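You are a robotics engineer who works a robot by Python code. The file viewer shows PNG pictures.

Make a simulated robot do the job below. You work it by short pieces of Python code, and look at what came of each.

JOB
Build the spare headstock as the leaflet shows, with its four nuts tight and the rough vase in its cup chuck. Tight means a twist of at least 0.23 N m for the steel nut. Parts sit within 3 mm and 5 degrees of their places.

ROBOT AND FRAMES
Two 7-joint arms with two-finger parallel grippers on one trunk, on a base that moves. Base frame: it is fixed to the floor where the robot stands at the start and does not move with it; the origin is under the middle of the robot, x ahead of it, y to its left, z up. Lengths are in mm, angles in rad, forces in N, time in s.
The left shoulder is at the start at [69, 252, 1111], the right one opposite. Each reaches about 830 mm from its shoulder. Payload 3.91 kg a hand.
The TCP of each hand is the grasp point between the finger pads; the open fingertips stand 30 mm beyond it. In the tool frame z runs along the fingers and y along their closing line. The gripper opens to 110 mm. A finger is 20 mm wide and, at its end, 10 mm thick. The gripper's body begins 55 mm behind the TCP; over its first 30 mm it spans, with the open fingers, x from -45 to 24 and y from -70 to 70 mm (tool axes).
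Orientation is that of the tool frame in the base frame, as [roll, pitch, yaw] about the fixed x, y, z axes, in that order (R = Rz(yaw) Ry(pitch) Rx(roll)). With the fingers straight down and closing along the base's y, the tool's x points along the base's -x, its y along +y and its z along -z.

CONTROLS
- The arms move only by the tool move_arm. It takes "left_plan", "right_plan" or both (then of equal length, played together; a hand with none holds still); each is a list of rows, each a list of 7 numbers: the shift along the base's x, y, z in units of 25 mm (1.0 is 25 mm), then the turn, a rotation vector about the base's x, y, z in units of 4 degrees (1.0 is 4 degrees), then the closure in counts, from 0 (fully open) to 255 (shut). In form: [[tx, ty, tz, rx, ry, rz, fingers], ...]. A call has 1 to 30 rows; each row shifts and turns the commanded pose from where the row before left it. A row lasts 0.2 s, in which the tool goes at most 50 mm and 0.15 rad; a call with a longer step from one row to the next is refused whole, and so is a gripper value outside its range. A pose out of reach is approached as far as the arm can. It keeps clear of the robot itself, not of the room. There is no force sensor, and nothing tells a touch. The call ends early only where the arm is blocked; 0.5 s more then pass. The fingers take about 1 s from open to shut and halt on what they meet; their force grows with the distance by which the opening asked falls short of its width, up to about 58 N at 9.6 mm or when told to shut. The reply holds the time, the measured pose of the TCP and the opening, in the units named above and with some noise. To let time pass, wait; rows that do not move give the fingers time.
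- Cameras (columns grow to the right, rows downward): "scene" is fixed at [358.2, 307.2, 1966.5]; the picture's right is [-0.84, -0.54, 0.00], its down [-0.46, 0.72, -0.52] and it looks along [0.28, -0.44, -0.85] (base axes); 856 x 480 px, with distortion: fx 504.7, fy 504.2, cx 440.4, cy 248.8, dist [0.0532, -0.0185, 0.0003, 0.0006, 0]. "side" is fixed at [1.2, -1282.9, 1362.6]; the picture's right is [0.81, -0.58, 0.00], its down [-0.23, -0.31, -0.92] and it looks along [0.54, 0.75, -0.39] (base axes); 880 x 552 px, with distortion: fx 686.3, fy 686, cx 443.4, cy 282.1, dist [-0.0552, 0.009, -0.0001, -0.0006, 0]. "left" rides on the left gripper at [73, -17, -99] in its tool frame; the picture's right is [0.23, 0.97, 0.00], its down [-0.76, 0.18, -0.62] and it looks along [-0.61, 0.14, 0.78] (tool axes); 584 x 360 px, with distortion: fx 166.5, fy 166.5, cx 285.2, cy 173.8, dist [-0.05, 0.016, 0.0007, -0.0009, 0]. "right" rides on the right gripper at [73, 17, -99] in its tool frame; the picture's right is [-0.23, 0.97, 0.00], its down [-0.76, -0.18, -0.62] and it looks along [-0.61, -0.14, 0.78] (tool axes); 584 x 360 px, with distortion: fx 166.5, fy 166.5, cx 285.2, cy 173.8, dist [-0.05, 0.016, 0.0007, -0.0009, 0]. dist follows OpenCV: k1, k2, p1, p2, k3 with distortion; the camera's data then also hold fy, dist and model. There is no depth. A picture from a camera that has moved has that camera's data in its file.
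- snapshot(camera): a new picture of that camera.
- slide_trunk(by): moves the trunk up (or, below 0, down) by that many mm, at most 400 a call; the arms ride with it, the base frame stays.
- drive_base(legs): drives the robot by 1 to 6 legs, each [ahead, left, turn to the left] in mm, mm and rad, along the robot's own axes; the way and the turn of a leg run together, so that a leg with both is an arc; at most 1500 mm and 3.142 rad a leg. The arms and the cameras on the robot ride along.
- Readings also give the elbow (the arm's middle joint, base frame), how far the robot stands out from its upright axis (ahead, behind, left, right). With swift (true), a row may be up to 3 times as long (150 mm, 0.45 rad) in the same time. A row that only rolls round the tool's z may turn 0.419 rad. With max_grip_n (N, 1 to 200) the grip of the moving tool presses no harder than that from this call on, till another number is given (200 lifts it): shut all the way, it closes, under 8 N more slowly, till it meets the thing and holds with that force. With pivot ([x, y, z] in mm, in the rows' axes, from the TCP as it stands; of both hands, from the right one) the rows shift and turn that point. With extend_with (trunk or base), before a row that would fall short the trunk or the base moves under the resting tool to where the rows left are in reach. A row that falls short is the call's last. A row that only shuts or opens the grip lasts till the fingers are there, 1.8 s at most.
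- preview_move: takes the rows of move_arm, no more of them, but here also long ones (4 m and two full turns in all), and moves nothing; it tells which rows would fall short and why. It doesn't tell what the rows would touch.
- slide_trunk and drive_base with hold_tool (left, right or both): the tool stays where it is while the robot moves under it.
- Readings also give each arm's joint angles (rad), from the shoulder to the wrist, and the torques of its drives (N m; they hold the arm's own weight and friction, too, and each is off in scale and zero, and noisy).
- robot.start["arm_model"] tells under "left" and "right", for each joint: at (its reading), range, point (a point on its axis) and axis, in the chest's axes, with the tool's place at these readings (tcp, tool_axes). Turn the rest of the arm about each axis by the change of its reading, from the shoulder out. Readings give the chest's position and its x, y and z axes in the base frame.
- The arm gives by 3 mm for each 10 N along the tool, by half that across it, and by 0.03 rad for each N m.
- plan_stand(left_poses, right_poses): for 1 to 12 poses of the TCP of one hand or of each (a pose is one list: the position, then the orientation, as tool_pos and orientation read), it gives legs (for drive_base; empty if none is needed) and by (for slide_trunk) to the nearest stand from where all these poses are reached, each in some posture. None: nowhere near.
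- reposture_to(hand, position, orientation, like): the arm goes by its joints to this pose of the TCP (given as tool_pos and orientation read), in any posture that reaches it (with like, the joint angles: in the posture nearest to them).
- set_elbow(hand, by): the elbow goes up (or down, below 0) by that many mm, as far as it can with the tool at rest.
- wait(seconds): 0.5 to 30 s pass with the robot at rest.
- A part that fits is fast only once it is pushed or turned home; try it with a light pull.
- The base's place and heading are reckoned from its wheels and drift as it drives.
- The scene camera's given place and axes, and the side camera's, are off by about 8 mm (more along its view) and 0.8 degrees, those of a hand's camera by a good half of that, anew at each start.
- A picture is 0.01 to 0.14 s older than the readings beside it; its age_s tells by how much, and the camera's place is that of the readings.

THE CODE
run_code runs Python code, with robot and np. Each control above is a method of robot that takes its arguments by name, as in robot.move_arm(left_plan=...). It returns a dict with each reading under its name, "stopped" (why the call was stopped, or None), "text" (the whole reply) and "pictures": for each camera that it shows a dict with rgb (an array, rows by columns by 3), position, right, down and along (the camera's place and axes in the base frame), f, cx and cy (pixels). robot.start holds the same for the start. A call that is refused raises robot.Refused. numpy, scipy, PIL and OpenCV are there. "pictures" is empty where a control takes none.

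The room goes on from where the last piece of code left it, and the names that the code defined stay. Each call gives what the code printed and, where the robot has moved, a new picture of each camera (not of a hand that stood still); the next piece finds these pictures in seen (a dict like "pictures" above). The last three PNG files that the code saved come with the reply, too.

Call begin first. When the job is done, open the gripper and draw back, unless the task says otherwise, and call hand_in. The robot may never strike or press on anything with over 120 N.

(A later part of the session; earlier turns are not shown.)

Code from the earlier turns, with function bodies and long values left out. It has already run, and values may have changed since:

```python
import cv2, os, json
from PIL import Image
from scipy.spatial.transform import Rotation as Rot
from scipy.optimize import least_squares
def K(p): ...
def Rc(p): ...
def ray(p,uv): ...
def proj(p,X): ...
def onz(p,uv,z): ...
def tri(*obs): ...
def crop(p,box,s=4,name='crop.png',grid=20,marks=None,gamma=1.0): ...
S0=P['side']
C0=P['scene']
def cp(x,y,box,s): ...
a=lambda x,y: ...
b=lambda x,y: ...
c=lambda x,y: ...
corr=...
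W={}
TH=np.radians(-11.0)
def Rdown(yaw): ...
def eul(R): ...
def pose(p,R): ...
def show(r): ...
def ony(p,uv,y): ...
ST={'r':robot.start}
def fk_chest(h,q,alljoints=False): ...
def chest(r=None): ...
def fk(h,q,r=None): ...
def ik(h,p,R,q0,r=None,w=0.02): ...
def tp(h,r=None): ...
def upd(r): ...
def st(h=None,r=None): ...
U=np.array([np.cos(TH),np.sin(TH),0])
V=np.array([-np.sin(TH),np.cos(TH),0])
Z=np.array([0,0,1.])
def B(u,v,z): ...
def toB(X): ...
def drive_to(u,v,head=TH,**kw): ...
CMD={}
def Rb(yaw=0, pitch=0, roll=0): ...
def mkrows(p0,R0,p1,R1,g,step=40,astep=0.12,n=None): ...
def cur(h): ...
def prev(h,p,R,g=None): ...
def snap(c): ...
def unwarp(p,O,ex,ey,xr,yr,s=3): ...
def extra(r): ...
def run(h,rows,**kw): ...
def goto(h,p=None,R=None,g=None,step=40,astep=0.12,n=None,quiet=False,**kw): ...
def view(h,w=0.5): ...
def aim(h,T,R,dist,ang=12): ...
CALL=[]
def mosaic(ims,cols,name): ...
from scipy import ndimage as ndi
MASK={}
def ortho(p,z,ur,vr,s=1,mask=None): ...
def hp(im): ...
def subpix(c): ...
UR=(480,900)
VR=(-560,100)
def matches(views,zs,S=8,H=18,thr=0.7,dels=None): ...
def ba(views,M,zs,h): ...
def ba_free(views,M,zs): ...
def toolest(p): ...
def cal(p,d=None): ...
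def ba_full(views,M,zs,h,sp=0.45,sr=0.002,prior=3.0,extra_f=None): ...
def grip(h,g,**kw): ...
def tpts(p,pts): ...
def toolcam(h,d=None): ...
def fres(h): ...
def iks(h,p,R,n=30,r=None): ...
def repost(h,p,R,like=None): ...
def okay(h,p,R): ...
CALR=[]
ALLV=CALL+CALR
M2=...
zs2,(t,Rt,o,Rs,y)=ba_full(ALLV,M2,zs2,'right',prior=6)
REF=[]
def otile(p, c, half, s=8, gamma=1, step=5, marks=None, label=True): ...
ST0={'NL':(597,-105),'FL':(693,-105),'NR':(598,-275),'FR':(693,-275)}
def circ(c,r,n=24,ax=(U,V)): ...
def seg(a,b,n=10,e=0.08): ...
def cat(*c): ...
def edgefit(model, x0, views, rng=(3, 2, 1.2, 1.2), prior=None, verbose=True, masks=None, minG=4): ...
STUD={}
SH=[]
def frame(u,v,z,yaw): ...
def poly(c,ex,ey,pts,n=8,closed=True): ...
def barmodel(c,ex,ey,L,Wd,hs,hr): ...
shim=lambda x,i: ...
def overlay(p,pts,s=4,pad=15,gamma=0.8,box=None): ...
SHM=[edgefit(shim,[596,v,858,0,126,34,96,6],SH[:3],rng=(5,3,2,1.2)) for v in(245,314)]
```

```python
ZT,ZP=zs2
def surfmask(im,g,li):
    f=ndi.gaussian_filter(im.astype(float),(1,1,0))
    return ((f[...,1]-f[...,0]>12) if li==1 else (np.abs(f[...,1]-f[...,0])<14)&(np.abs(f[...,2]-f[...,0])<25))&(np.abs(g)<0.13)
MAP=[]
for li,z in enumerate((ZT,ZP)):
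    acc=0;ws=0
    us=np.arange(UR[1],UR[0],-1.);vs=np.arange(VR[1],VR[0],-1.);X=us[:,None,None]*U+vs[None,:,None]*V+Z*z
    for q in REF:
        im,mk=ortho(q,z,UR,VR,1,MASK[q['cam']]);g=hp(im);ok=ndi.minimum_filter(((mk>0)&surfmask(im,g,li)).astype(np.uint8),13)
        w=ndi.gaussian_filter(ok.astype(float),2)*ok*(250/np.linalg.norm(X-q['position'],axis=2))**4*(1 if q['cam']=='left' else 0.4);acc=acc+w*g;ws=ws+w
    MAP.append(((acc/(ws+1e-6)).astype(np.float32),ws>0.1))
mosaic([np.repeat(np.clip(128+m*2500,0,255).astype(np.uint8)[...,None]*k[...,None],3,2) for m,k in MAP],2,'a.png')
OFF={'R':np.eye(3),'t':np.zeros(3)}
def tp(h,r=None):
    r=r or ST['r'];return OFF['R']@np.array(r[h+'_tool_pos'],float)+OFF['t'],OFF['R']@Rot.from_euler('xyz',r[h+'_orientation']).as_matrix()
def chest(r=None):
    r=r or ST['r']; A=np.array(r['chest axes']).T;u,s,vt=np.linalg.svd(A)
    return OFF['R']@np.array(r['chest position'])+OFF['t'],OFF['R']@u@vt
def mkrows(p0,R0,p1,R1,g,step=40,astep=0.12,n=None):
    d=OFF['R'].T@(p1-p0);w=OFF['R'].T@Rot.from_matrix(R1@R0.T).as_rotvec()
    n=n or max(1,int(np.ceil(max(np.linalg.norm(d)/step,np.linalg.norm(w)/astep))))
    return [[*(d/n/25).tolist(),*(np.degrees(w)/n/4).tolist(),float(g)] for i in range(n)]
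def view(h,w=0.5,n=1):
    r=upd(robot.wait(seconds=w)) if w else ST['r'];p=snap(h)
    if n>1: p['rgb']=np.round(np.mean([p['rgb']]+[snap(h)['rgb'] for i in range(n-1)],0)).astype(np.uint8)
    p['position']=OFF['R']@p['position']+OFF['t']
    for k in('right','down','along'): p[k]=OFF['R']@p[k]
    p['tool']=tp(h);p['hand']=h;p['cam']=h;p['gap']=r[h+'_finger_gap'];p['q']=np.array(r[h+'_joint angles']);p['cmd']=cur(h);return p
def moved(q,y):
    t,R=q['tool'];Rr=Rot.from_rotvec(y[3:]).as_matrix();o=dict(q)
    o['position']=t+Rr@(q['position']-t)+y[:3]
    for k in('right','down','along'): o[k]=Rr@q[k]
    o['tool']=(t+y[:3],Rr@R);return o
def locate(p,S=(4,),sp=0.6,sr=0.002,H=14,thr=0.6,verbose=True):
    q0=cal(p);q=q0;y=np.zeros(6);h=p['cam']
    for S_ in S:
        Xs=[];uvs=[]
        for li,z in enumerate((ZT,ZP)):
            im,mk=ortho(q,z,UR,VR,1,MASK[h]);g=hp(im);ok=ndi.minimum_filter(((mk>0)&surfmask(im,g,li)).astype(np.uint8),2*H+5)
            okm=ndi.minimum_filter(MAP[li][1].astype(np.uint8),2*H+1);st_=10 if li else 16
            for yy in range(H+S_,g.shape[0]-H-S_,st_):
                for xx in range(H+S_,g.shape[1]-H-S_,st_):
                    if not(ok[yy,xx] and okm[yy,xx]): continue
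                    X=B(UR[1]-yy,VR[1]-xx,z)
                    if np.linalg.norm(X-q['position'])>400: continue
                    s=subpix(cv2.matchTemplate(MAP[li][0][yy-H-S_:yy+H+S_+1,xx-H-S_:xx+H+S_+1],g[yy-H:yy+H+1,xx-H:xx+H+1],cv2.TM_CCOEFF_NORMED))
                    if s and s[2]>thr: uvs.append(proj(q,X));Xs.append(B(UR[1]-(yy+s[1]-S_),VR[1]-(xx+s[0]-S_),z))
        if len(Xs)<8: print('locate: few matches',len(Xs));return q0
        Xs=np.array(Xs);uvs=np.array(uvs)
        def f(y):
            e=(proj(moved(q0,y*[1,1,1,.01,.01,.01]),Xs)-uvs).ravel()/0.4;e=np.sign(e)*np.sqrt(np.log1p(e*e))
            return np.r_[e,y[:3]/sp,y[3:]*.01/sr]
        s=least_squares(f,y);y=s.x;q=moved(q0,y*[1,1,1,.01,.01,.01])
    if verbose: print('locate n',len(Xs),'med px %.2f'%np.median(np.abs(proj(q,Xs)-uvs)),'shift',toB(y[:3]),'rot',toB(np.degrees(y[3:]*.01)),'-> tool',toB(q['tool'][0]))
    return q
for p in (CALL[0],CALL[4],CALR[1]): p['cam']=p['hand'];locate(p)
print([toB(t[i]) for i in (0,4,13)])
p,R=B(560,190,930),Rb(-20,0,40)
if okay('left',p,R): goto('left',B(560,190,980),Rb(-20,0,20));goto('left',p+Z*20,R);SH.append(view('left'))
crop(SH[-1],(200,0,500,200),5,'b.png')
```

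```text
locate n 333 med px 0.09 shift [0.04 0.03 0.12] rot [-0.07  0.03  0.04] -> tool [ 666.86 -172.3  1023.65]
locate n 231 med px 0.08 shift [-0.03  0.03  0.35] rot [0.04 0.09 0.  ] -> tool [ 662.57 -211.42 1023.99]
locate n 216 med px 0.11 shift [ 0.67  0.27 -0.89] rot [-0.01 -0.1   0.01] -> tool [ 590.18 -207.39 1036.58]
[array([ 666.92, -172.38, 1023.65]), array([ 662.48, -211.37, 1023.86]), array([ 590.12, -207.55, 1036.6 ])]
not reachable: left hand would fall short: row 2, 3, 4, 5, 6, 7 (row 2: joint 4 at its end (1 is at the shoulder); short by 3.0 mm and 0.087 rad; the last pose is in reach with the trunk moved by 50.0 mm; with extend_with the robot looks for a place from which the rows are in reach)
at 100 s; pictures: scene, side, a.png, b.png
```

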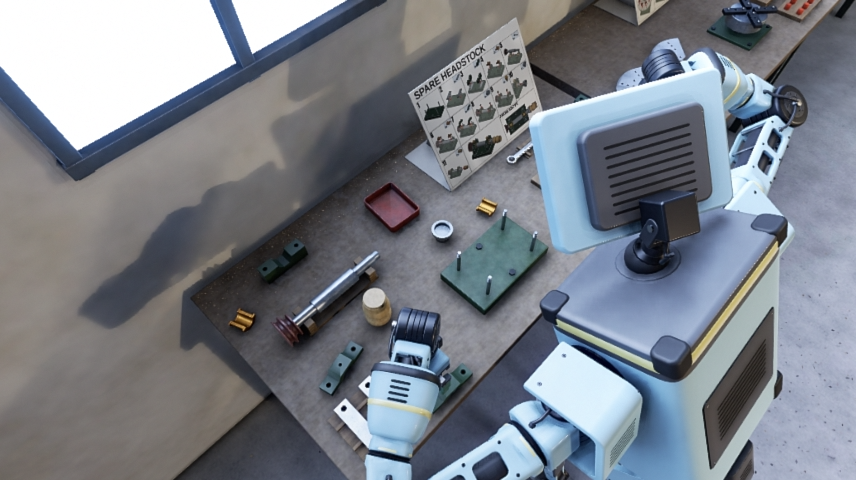

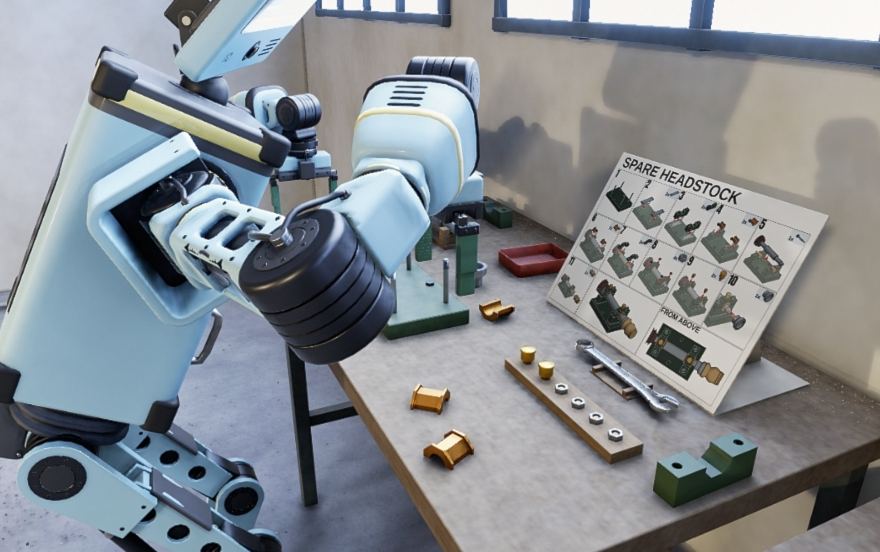

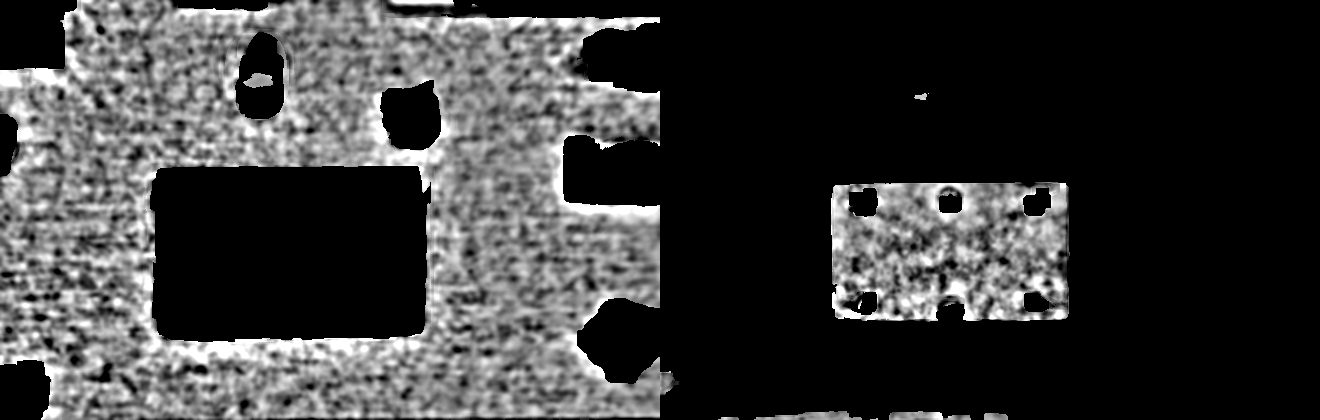

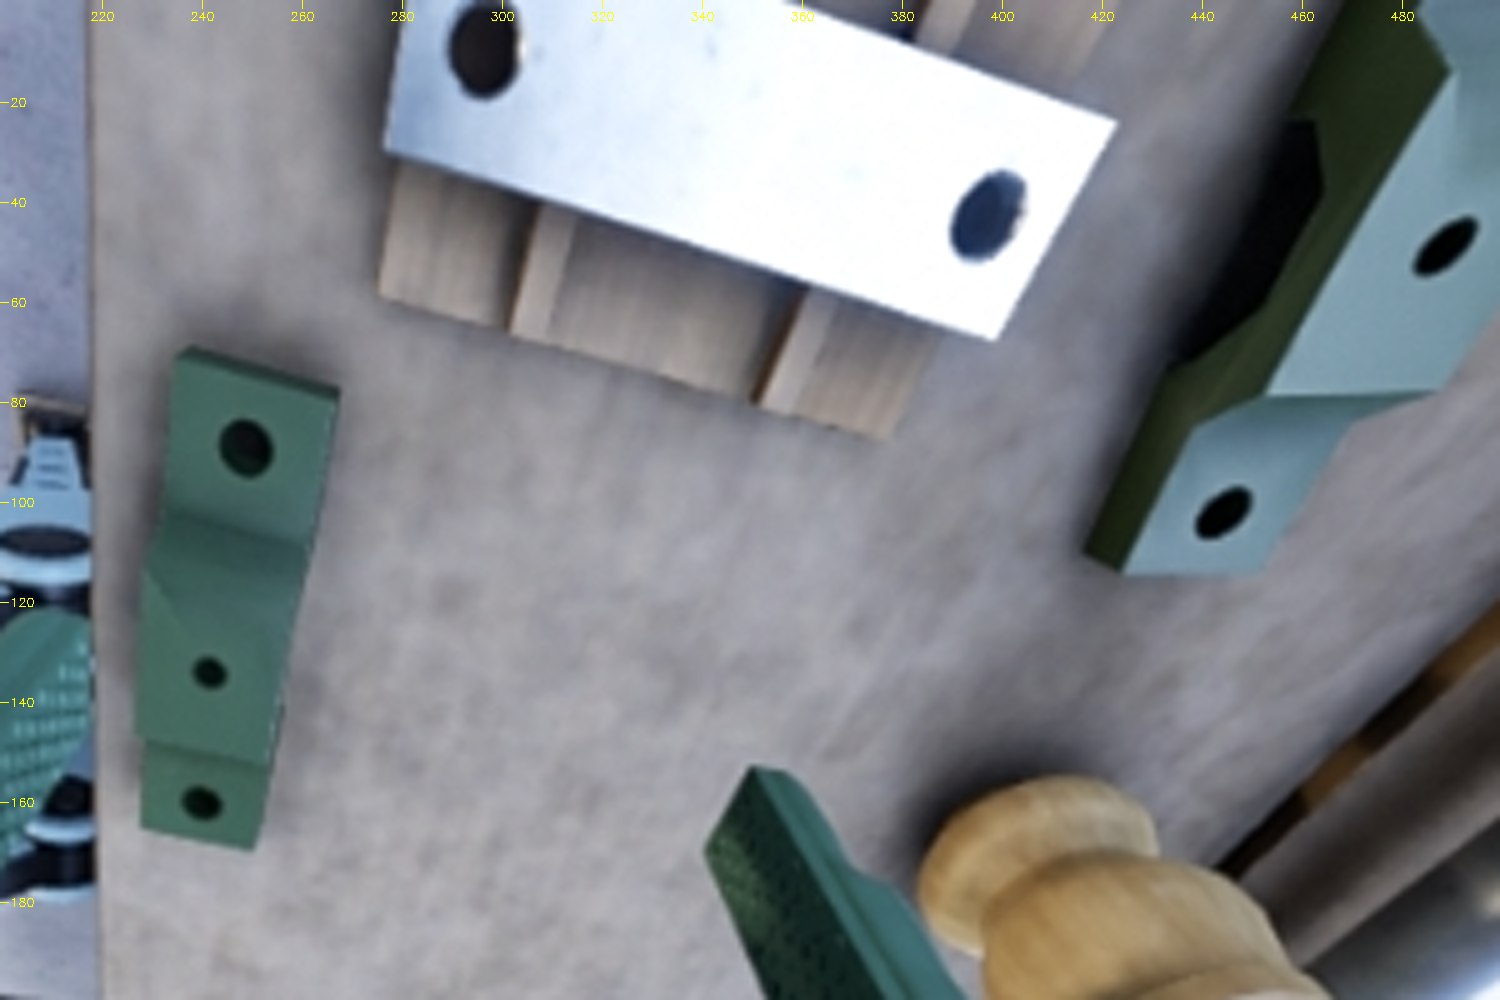

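```python
pts={'stud far-right top':B(*STUD['FR'][:3]),'stud near-right top':B(*STUD['NR'][:3]),'stud far-left top':B(*STUD['FL'][:3]),'stud near-left top':B(*STUD['NL'][:3]),
'shim2 hole far':B(595.67+47.7,245,859.9),'shim2 hole near':B(595.67-47.7,245,859.9),'shim1 far':B(595.47+47.7,314.8,859.9),'shim1 near':B(595.47-47.7,314.5,859.9)}
def mv(p,y):
    o=dict(p);Rr=Rot.from_rotvec(y[3:]/100).as_matrix();o['position']=p['position']+y[:3]
    for k in('right','down','along'): o[k]=Rr@p[k]
    return o
def f(y):
    s,c=mv(S0,y[:6]),mv(C0,y[6:]);r=[]
    for k,(u,v) in corr.items():
        if k=='table NL' or k=='plate FR': continue
        X=pts[k] if k in pts else tri((s,u),(c,v))[0];w=2 if k in pts else 1
        r+=[w*(proj(s,X)-u),w*(proj(c,X)-v)]
    return np.r_[np.concatenate(r),y[:3]/10,y[3:6]/1.4,y[6:9]/10,y[9:]/1.4]
sol=least_squares(f,np.zeros(12),loss='soft_l1');YF={'side':sol.x[:6],'scene':sol.x[6:]};print(sol.x,np.median(np.abs(sol.fun)))
def fx(c,p=None): return mv(p or snap(c),YF[c])
S1,C1=fx('side',S0),fx('scene',C0)
for k,(u,v) in corr.items():
    X,e=tri((S1,u),(C1,v));W[k]=X;print(k,toB(X),e)
def vtile(p,O,ex,xr,zr,s=6,gamma=0.8):
    im=unwarp(cal(p),O,ex,Z,xr,zr,s);im=np.ascontiguousarray((255*(im/255.)**gamma).astype(np.uint8))
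    for z in np.arange(np.ceil(zr[0]/5)*5,zr[1],5):
        Y=int(round((zr[1]-z)*s));cv2.line(im,(0,Y),(6,Y),(255,255,0),1)
        if z%10==0: cv2.putText(im,'%d'%z,(7,Y+4),0,0.35,(255,255,0),1)
    for x in np.arange(np.ceil(xr[0]/5)*5,xr[1],5):
        X=int(round((x-xr[0])*s));cv2.line(im,(X,0),(X,6),(255,255,0),1)
        if x%10==0: cv2.putText(im,'%d'%x,(X-10,17),0,0.35,(255,255,0),1)
    return im
mosaic([vtile(p,B(0,228.2,0),U,(520,670),(830,880),8) for p in (S1,REF[0],REF[1],REF[2])],1,'a.png')
```

```text
[-0.89  4.55 -0.64  0.04  0.12  0.08 -2.04  3.7   3.59 -0.43 -0.71  0.39] 0.16264502463832287
stud far-right top [ 695.99 -273.86  951.66] [0.3, 0.2]
stud near-right top [ 600.29 -274.42  951.37] [0.3, 0.2]
stud far-left top [ 695.25 -104.61  951.39] [0.2, 0.1]
stud near-left top [ 599.78 -105.06  951.64] [0.1, 0.1]
stud FR base [ 694.31 -273.89  870.93] [0.5, 0.3]
stud FL base [ 694.46 -103.49  870.25] [0.4, 0.3]
stud NL base [ 598.78 -104.46  869.65] [0.6, 0.5]
plate NR [ 575.93 -312.96  867.52] [1.0, 0.6]
plate FR [ 715.07 -316.21  869.59] [2.0, 1.3]
plate FL [719.22 -64.78 869.13] [0.0, 0.0]
plate NL [574.88 -66.03 868.42] [0.3, 0.2]
chuck top [ 804.69 -159.6   880.95] [0.3, 0.3]
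vase top [756.55 113.03 942.5 ] [0.2, 0.2]
spindle nose [864.86   9.53 888.46] [0.4, 0.4]
block L hole1 [1037.52  134.77  883.08] [0.1, 0.1]
block L hole2 [1036.87  230.8   882.54] [0.1, 0.1]
cap1 mid [719.93 258.76 870.13] [0.0, 0.0]
cap1 h [732.14 212.18 856.5 ] [0.0, 0.0]
cap2 mid [514.15 124.31 869.58] [0.1, 0.1]
shim2 hole far [645.6 245.  859.3] [0.7, 0.8]
shim2 hole near [546.27 245.1  860.37] [0.6, 0.7]
shim1 far [645.42 314.09 859.15] [0.7, 0.8]
shim1 near [545.42 314.67 860.68] [0.8, 1.0]
shell3 [ 777.5 -308.8  855.8] [0.2, 0.1]
shell4 [977.94 346.46 855.08] [0.5, 0.6]
leaflet BL [ 889.92 -289.57  845.78] [0.8, 0.5]
leaflet BR [ 891.76 -706.43  846.07] [0.1, 0.0]
leaflet TL [1041.29 -285.45 1104.28] [0.1, 0.1]
leaflet TR [1041.   -703.84 1105.62] [0.2, 0.1]
table NL [478.7  391.7  839.19] [0.4, 0.5]
at 100 s; pictures: a.png
```

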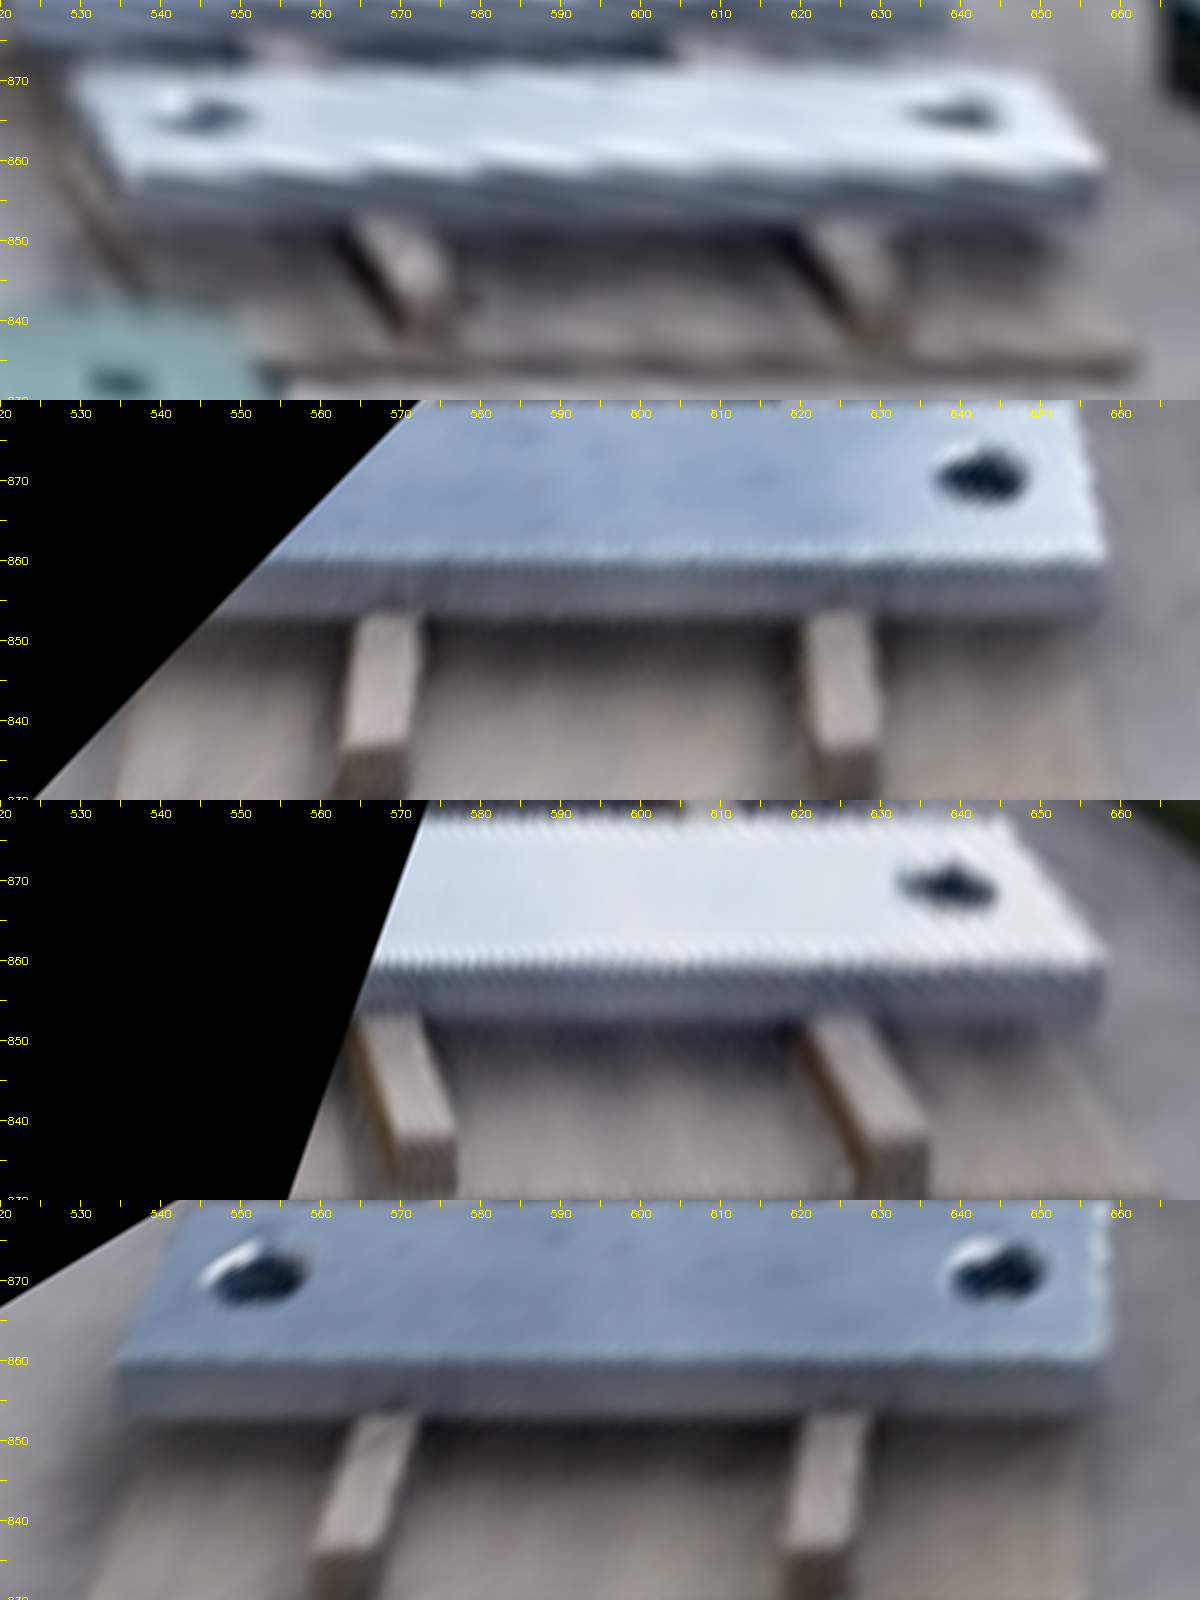

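```python
G=lambda gap:255*(1-gap/110.3)
def rebase(h,q): CMD[h]=(q['tool'][0].copy(),q['tool'][1].copy())
def look(h,loc=False,n=1,**kw):
    p=view(h,n=n);q=locate(p,**kw) if loc else cal(p)
    c=cur(h);print(h,'est',toB(q['tool'][0]),'minus cmd',toB(q['tool'][0]-c[0]),'rot',toB(np.degrees(Rot.from_matrix(q['tool'][1]@c[1].T).as_rotvec())));return q
def fine(h,p,R,loc=False,it=1,tol=0.3,**kw):
    goto(h,p,R,quiet=True,**kw);q=look(h,loc)
    for i in range(it):
        if np.linalg.norm(q['tool'][0]-p)<tol and np.linalg.norm(Rot.from_matrix(q['tool'][1]@R.T).as_rotvec())<0.002: break
        rebase(h,q);goto(h,p,R,quiet=True);q=look(h,loc)
    return q
goto('left',B(595.6,245,980),Rb(0),g=G(54))
q=fine('left',B(595.6,245,905),Rb(0))
x=edgefit(shim,SHM[0],[q],prior=[3,3,.3,2,.1,.1,.1,.1],masks=[None])
Image.fromarray(overlay(q,shim(x,0)[0],5,40)).save('a.png')
```

```text
left at [596.98 245.21 977.7 ] err [ 1.38  0.21 -2.3 ] rot err deg [-0.09 -0.17 -0.26] gap 53.2
left est [597.01 245.21 901.6 ] minus cmd [ 1.41  0.21 -3.4 ] rot [-0.1  -0.1  -0.53]
left est [595.48 245.61 905.15] minus cmd [-0.12  0.61  0.15] rot [-0.09 -0.02  0.04]
fit [595.43 245.   860.07   0.14 123.68  33.62  95.9    5.96] used 80 / 80 med px 0.17
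at 105 s; pictures: scene, left, side, a.png
```

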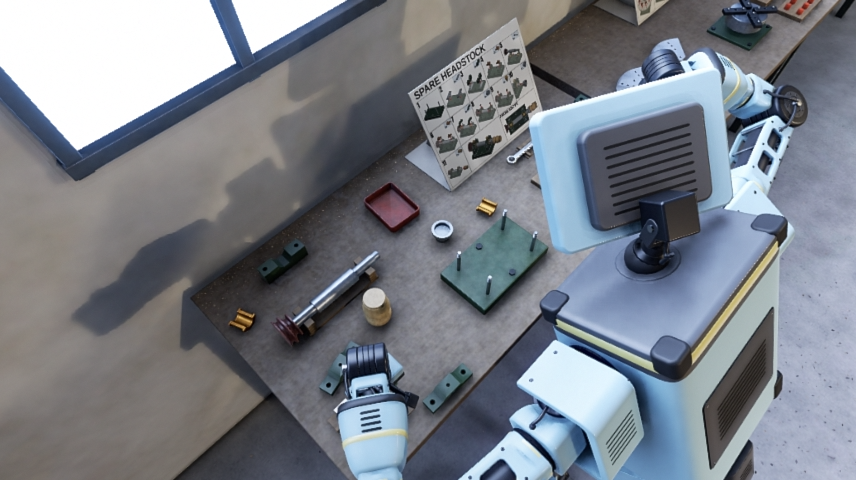

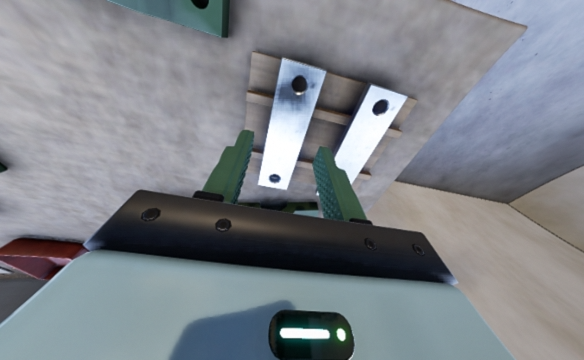

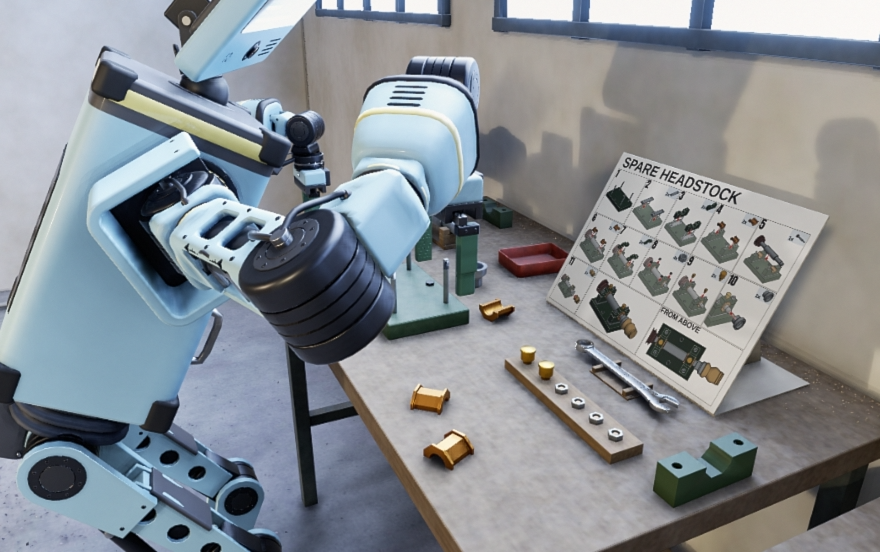

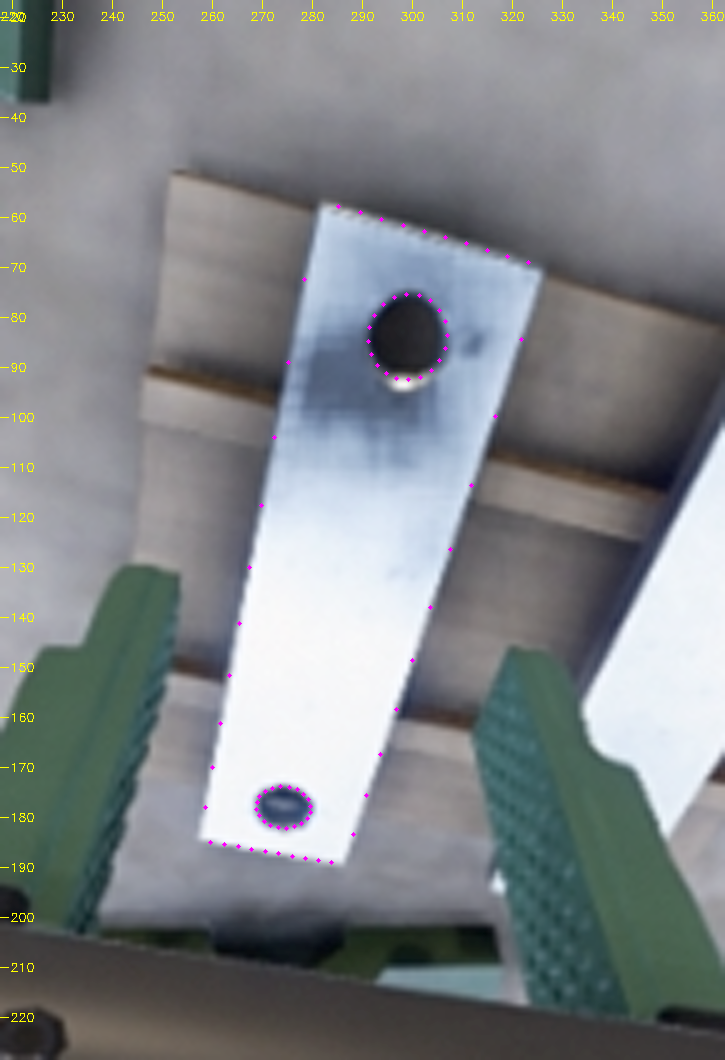

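```python
def inhand(p,model,x0,prior=(3,3,2,3,3,3),rng=(4,2,1.2,1.2),R0=np.diag([-1.,1,-1]),mask=None):
    # model(c,ex,ey) in the tool frame; x=(pos, rotvec deg); R0: part axes in tool frame
    h=p['cam'];q=toolcam(h);q['rgb']=p['rgb'];q['hand']='done'
    def m(x,i):
        R=Rot.from_rotvec(np.radians(x[3:6])).as_matrix()@R0;return model(x[:3],R[:,0],R[:,1])
    x=edgefit(m,x0,[q],rng=rng,prior=prior,masks=[mask])
    return x,(x[:3].copy(),Rot.from_rotvec(np.radians(x[3:6])).as_matrix()@R0),overlay(q,m(x,0)[0],5,25)
shimM=lambda c,ex,ey:barmodel(c,ex,ey,123.6,33.6,95.6,6)
goto('left',B(595.5,245,882),Rb(0),step=12)
grip('left',255)
r=goto('left',B(595.5,245,930),step=15);st('left')
q=look('left');x,IH,im=inhand(q,shimM,[0,0,22,0,0,0]);Image.fromarray(im).save('a.png')
```

```text
left at [595.94 245.83 882.9 ] err [0.44 0.83 0.9 ] rot err deg [-0.03 -0.    0.02] gap 53.2
left gap 34.0
left at [594.98 245.03 930.1 ] err [-0.52  0.03  0.1 ] rot err deg [-0.03 -0.11  0.02] gap 34.0
left pos [630.8, 127.0, 930.1] ori [-3.141, 0.002, 2.95] gap 34.0 
   q [1.616, 1.553, -1.1, 2.182, 1.574, -1.587, 0.623] tau [9.07, 6.15, 8.76, 0.22, 0.16, 0.05, -0.01] elb [400.7, 329.9, 1111.8]
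   t 108.1 base [183.9, -221.9, -0.186] chest [236.1, -232.5, 1125.4] [0.8628, -0.1652, -0.4778] [-380.0, 134.0]
left est [595.1  244.89 929.32] minus cmd [-0.4  -0.11 -0.68] rot [-0.08 -0.13  0.  ]
fit [-0.68  0.15 24.43 -0.78 -1.31  0.18] used 79 / 80 med px 0.20
at 109 s; pictures: scene, left, side, a.png
```

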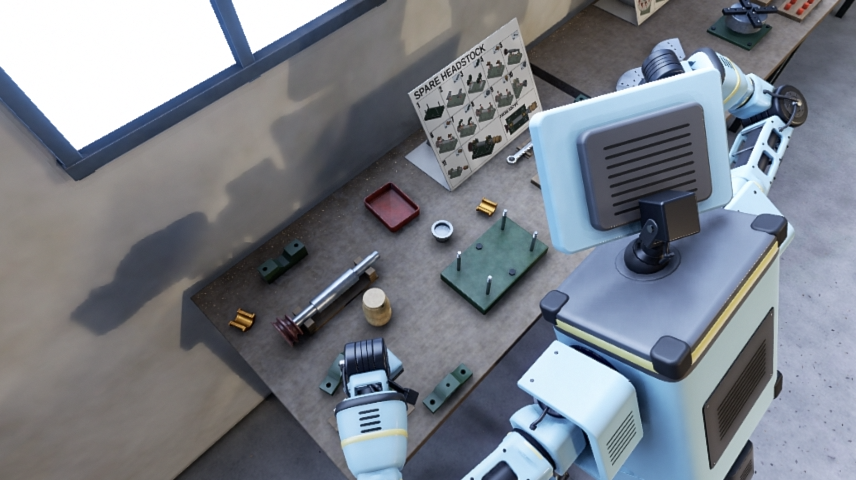

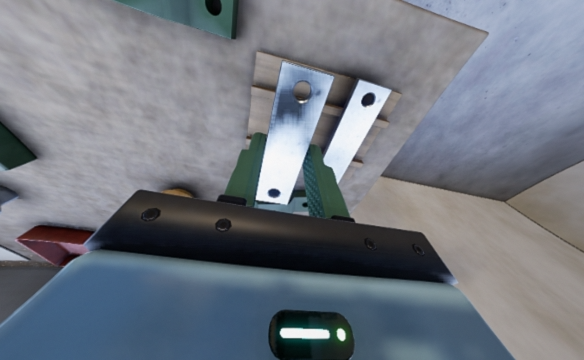

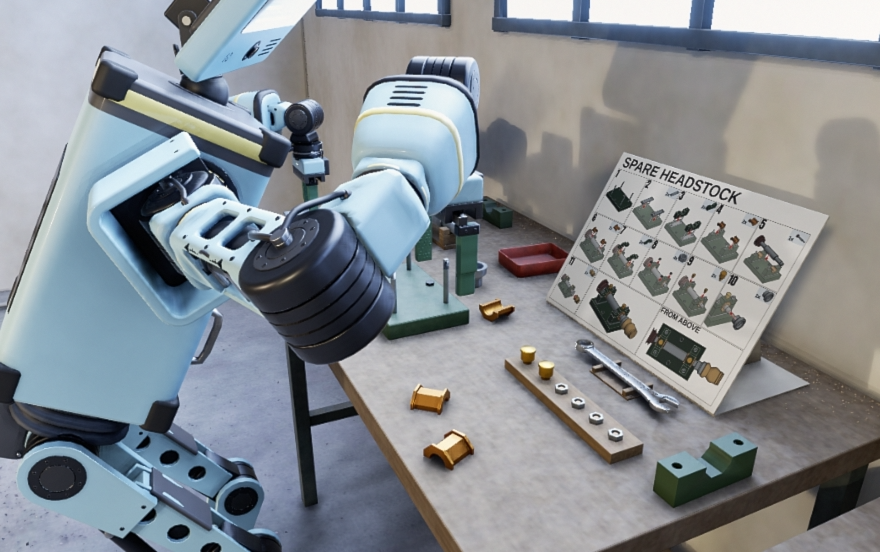

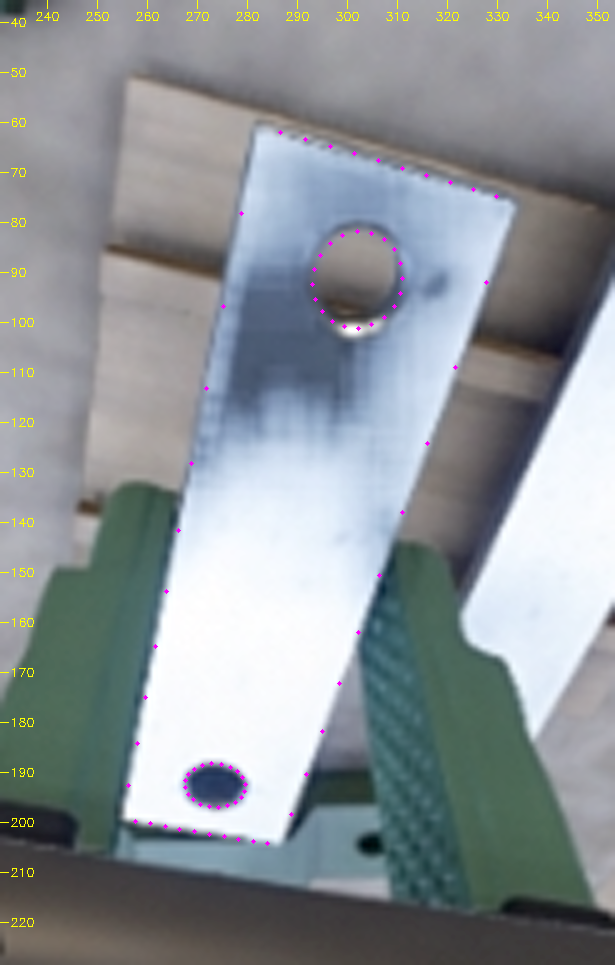

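```python
x,IH,im=inhand(q,shimM,[0,0,22.5,0,0,0],prior=(3,3,.3,.1,.1,3))
YAWP=0.25
PC={'L':(STUD['NL'][:2]+STUD['FL'][:2])/2,'R':(STUD['NR'][:2]+STUD['FR'][:2])/2};print(PC)
def Rz(yaw): return Rot.from_euler('z',TH+np.radians(yaw)).as_matrix()
def toolfor(IH,c,Rp):
    R=Rp@IH[1].T;return c-R@IH[0],R
goto('left',B(595.5,245,1030))
goto('right',B(520,-640,1080),Rb(0))
p,R=toolfor(IH,B(*PC['L'],963),Rz(YAWP))
goto('left',p+Z*40,R)
q=fine('left',p,R,loc=True,it=2)
def studmarks(keys,z=951.5): return np.vstack([circ(B(*STUD[k][:2],z),4,16)[0] for k in keys])
crop(q,(230,40,360,215),6,'a.png',grid=10,marks=proj(q,studmarks(['NL','FL'])))
x2,IH2,im=inhand(q,shimM,x,prior=(3,3,.3,.1,.1,3))
```

```text
fit [-0.41 -0.01 23.26  0.01 -0.2   0.05] used 78 / 80 med px 0.19
{'L': array([ 647.47, -104.89]), 'R': array([ 647.95, -274.26])}
left at [ 595.29  244.99 1030.2 ] err [-0.21 -0.01  0.2 ] rot err deg [-0.03 -0.    0.02] gap 34.0
right at [ 519.44 -640.96 1079.3 ] err [-0.56 -0.96 -0.7 ] rot err deg [-0.03  0.11  0.08] gap 109.9
left at [ 646.06 -104.75 1026.1 ] err [-1.08  0.14 -0.17] rot err deg [ 0.08 -0.14  0.24] gap 34.0
locate n 149 med px 0.09 shift [-0.17  0.2   0.59] rot [-0.09 -0.03  0.04] -> tool [ 646.42 -104.95  986.92]
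left est [ 646.42 -104.95  986.92] minus cmd [-0.72 -0.06  0.65] rot [ 0.1  -0.13  0.21]
locate n 150 med px 0.09 shift [0.32 0.65 0.37] rot [-0.07 -0.04  0.04] -> tool [ 647.07 -104.54  985.88]
left est [ 647.07 -104.54  985.88] minus cmd [-0.07  0.34 -0.38] rot [-0.1   0.06 -0.13]
locate n 150 med px 0.09 shift [0.29 0.5  0.36] rot [-0.06 -0.04  0.04] -> tool [ 647.16 -104.56  986.12]
left est [ 647.16 -104.56  986.12] minus cmd [ 0.02  0.33 -0.15] rot [-0.1   0.06 -0.13]
fit [-0.75 -0.08 27.68  0.   -0.34  0.15] used 75 / 80 med px 0.18
at 117 s; pictures: scene, right, left, side, a.png
```

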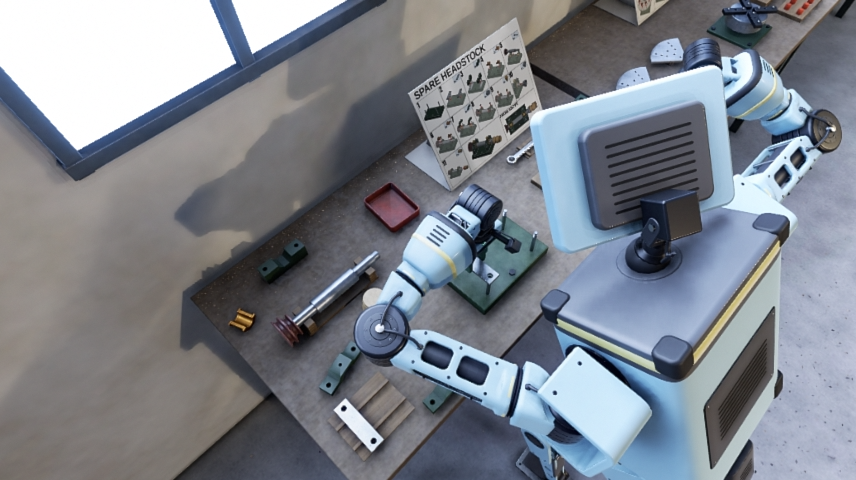

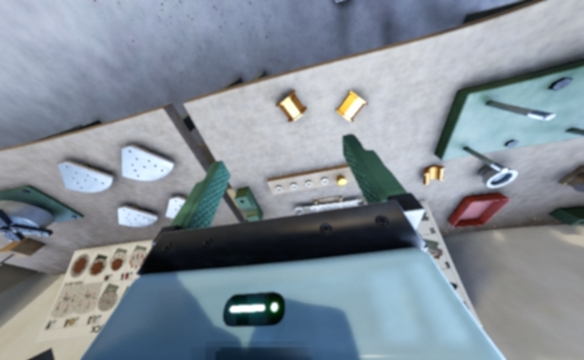

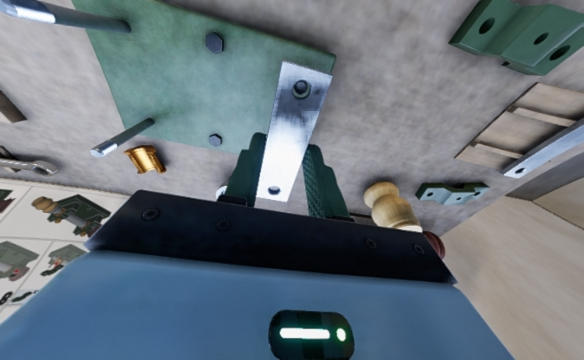

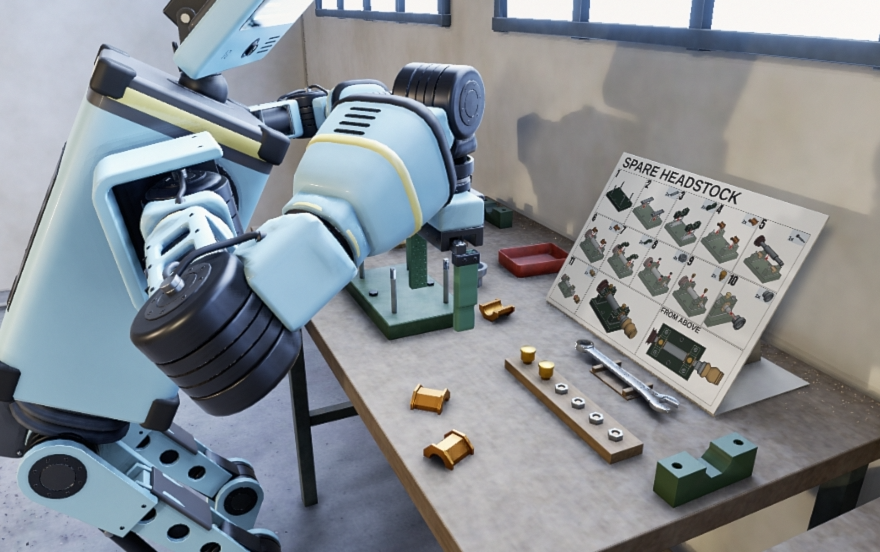

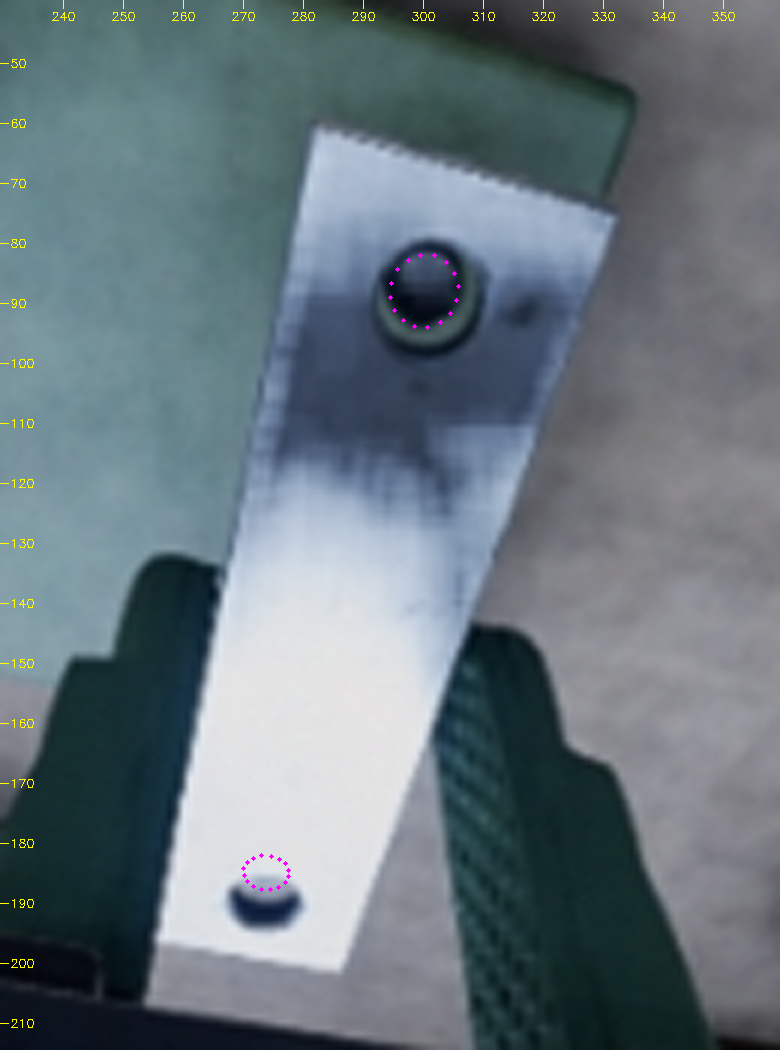

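```python
x2,IH2,im=inhand(q,shimM,x2,prior=(3,3,3,3,3,3));Image.fromarray(im).save('a.png')
qq=dict(q);qq['rgb']=seen['left']['rgb'];x3,_,_=inhand(qq,shimM,x2,prior=(3,3,3,3,3,3))
def partworld(q,IH):
    t,R=q['tool'];return t+R@IH[0],R@IH[1]
c,Rp=partworld(q,IH2);print('holes',toB(c+Rp[:,0]*47.8),toB(c-Rp[:,0]*47.8),STUD['FL'],STUD['NL']);st('left')
```

```text
fit [-0.91  0.1  29.06 -1.17 -1.67  0.25] used 75 / 80 med px 0.17
fit [-0.88  0.13 29.24 -1.49 -1.93  0.31] used 76 / 80 med px 0.18
holes [ 695.73 -104.59  958.23] [ 600.16 -104.42  955.87] [ 695.26 -104.72  951.45    4.05] [ 599.68 -105.06  951.54    3.95]
left pos [615.3, -226.4, 985.6] ori [3.141, -0.004, 2.952] gap 34.0 
   q [2.093, 0.483, -1.426, 1.99, 1.663, -1.705, 1.517] tau [17.77, 1.14, 9.42, -0.35, 0.12, 0.12, -0.03] elb [626.3, 78.6, 1132.4]
   t 116.6 base [183.9, -221.9, -0.186] chest [235.2, -233.4, 1128.9] [0.8649, -0.1656, -0.4738] [-387.0, 127.0]
at 117 s; pictures: a.png
```

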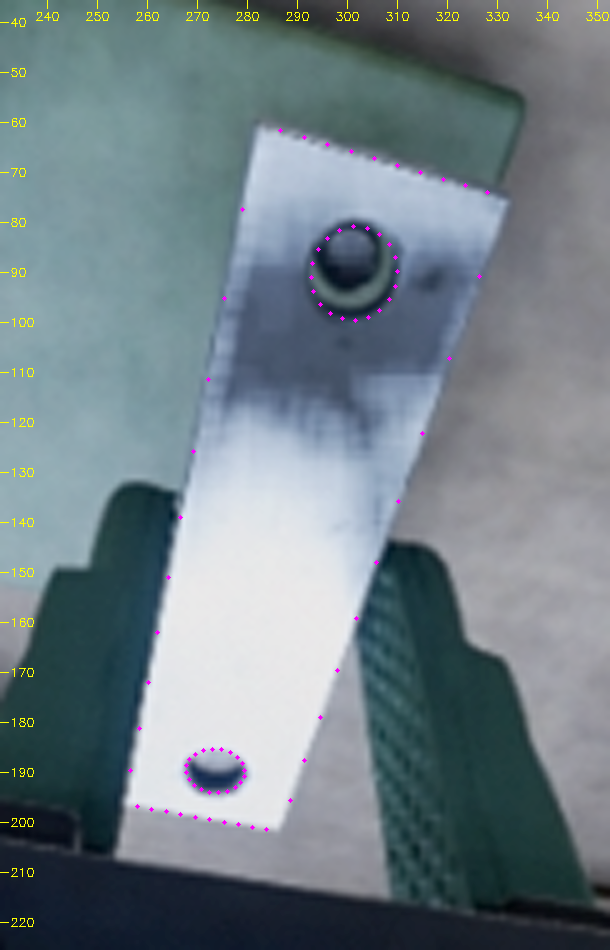

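```python
p0,R0=cur('left')
rows=mkrows(p0,R0,p0+B(-.4,-.4,-8),R0,255,n=2)+mkrows(p0,R0,p0+B(0,0,-70),R0,255,n=6)
r=run('left',rows);CMD['left']=(p0+B(-.4,-.4,-78),R0);st('left')
q=look('left',True);x2,IH2,im=inhand(q,shimM,x2,prior=(3,3,3,3,3,3));Image.fromarray(im).save('a.png')
c,Rp=partworld(q,IH2);print('holes',toB(c+Rp[:,0]*47.8),toB(c-Rp[:,0]*47.8))
```

```text
left pos [614.7, -227.3, 909.0] ori [3.141, -0.004, 2.952] gap 34.0 
   q [1.955, 0.49, -1.531, 2.0, 1.489, -1.6, 1.508] tau [17.67, 0.51, 9.25, 0.7, 0.23, 0.14, -0.03] elb [624.6, 79.1, 1092.0]
   t 118.6 base [183.9, -221.9, -0.186] chest [235.3, -233.3, 1131.9] [0.8674, -0.1661, -0.4691] [-387.0, 127.0]
locate n 78 med px 0.17 shift [-0.31  0.18 -0.17] rot [0.02 0.08 0.03] -> tool [ 646.95 -105.58  908.83]
left est [ 646.95 -105.58  908.83] minus cmd [ 0.21 -0.3   0.56] rot [ 0.01  0.13 -0.11]
fit [-0.62 -0.22 27.93 -1.97 -0.8  -0.04] used 65 / 80 med px 0.17
holes [ 695.21 -105.61  881.29] [ 599.62 -105.97  880.49]
at 119 s; pictures: scene, left, side, a.png
```

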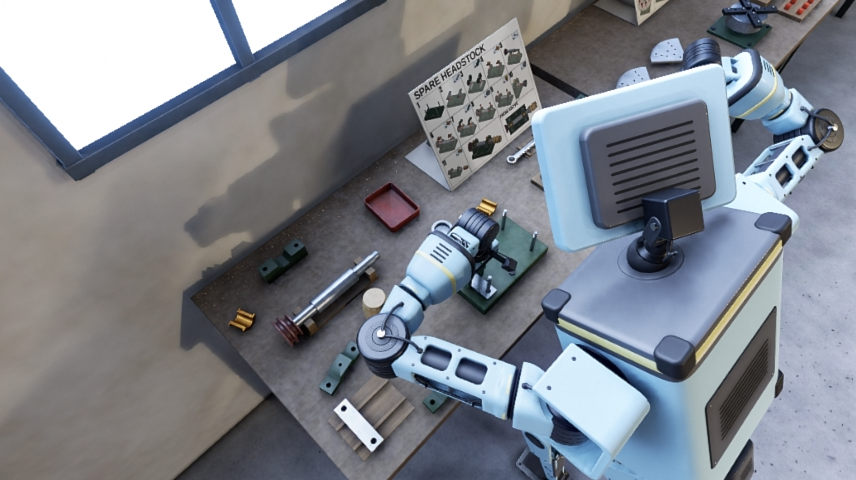

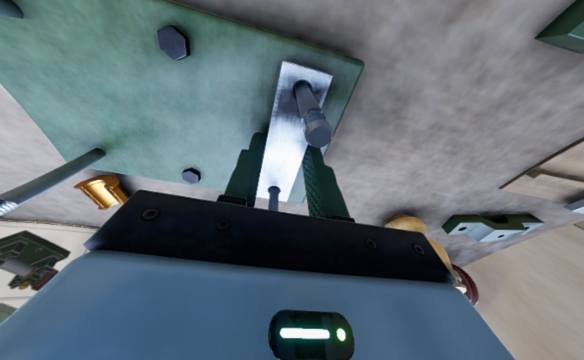

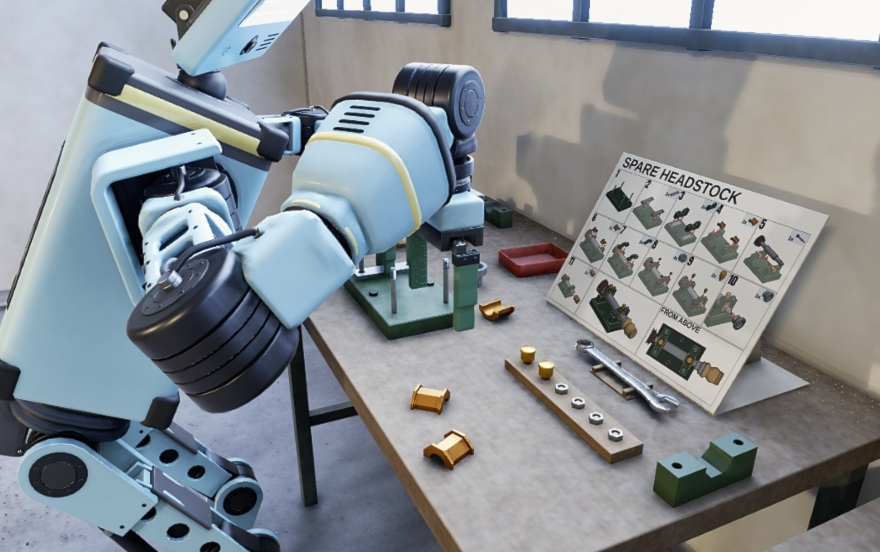

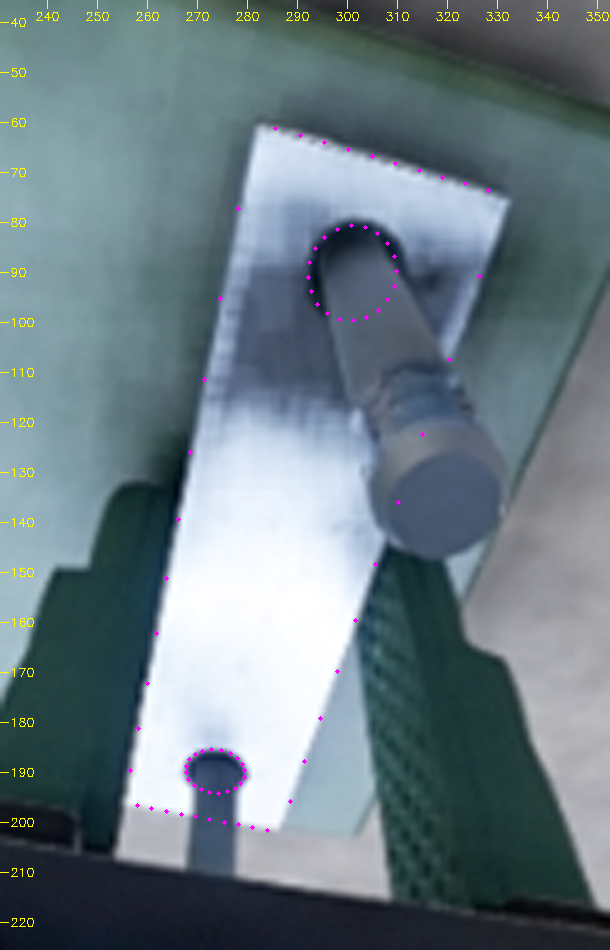

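```python
p0,R0=cur('left');goto('left',p0+B(0,.5,-3.5),step=3)
grip('left',G(54));goto('left',cur('left')[0]+Z*110)
q=look('left',True)
x=edgefit(shim,[*PC['L'],877.5,0.2,123.6,33.6,95.6,6],[q],prior=[3,3,3,2,.1,.1,.1,.1])
Image.fromarray(overlay(q,shim(x,0)[0],5,40)).save('a.png')
goto('left',B(595.5,314.7,1010),Rb(0.2))
q=fine('left',B(595.5,314.7,905),Rb(0.2))
x=edgefit(shim,SHM[1],[q],prior=[3,3,.3,2,.1,.1,.1,.1])
```

```text
left at [ 647.78 -105.74  904.9 ] err [ 1.04 -0.95  0.13] rot err deg [ 0.02  0.03 -0.16] gap 34.0
left gap 53.9
left at [ 646.93 -106.11 1015.2 ] err [ 0.2  -1.32  0.43] rot err deg [-0.04 -0.08 -0.16] gap 53.9
locate n 189 med px 0.08 shift [-0.31  0.82  0.27] rot [-0.08  0.01  0.01] -> tool [ 647.28 -104.8  1015.05]
left est [ 647.28 -104.8  1015.05] minus cmd [ 0.54 -0.01  0.29] rot [-0.11  0.   -0.11]
fit [ 647.8  -105.44  878.26    0.08  123.58   33.6    95.63    6.64] used 75 / 80 med px 0.08
left at [ 596.03  313.49 1010.4 ] err [ 0.53 -1.21  0.4 ] rot err deg [-0.15  0.23 -0.01] gap 53.9
left est [595.41 314.22 905.31] minus cmd [-0.09 -0.48  0.31] rot [-0.    0.14  0.01]
left est [595.8  314.09 905.87] minus cmd [ 0.3  -0.61  0.87] rot [ 0.37 -0.1  -0.03]
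fit [595.8  314.61 860.45  -0.08 123.33  33.6   95.9    6.04] used 80 / 80 med px 0.10
at 127 s; pictures: scene, left, side, a.png
```

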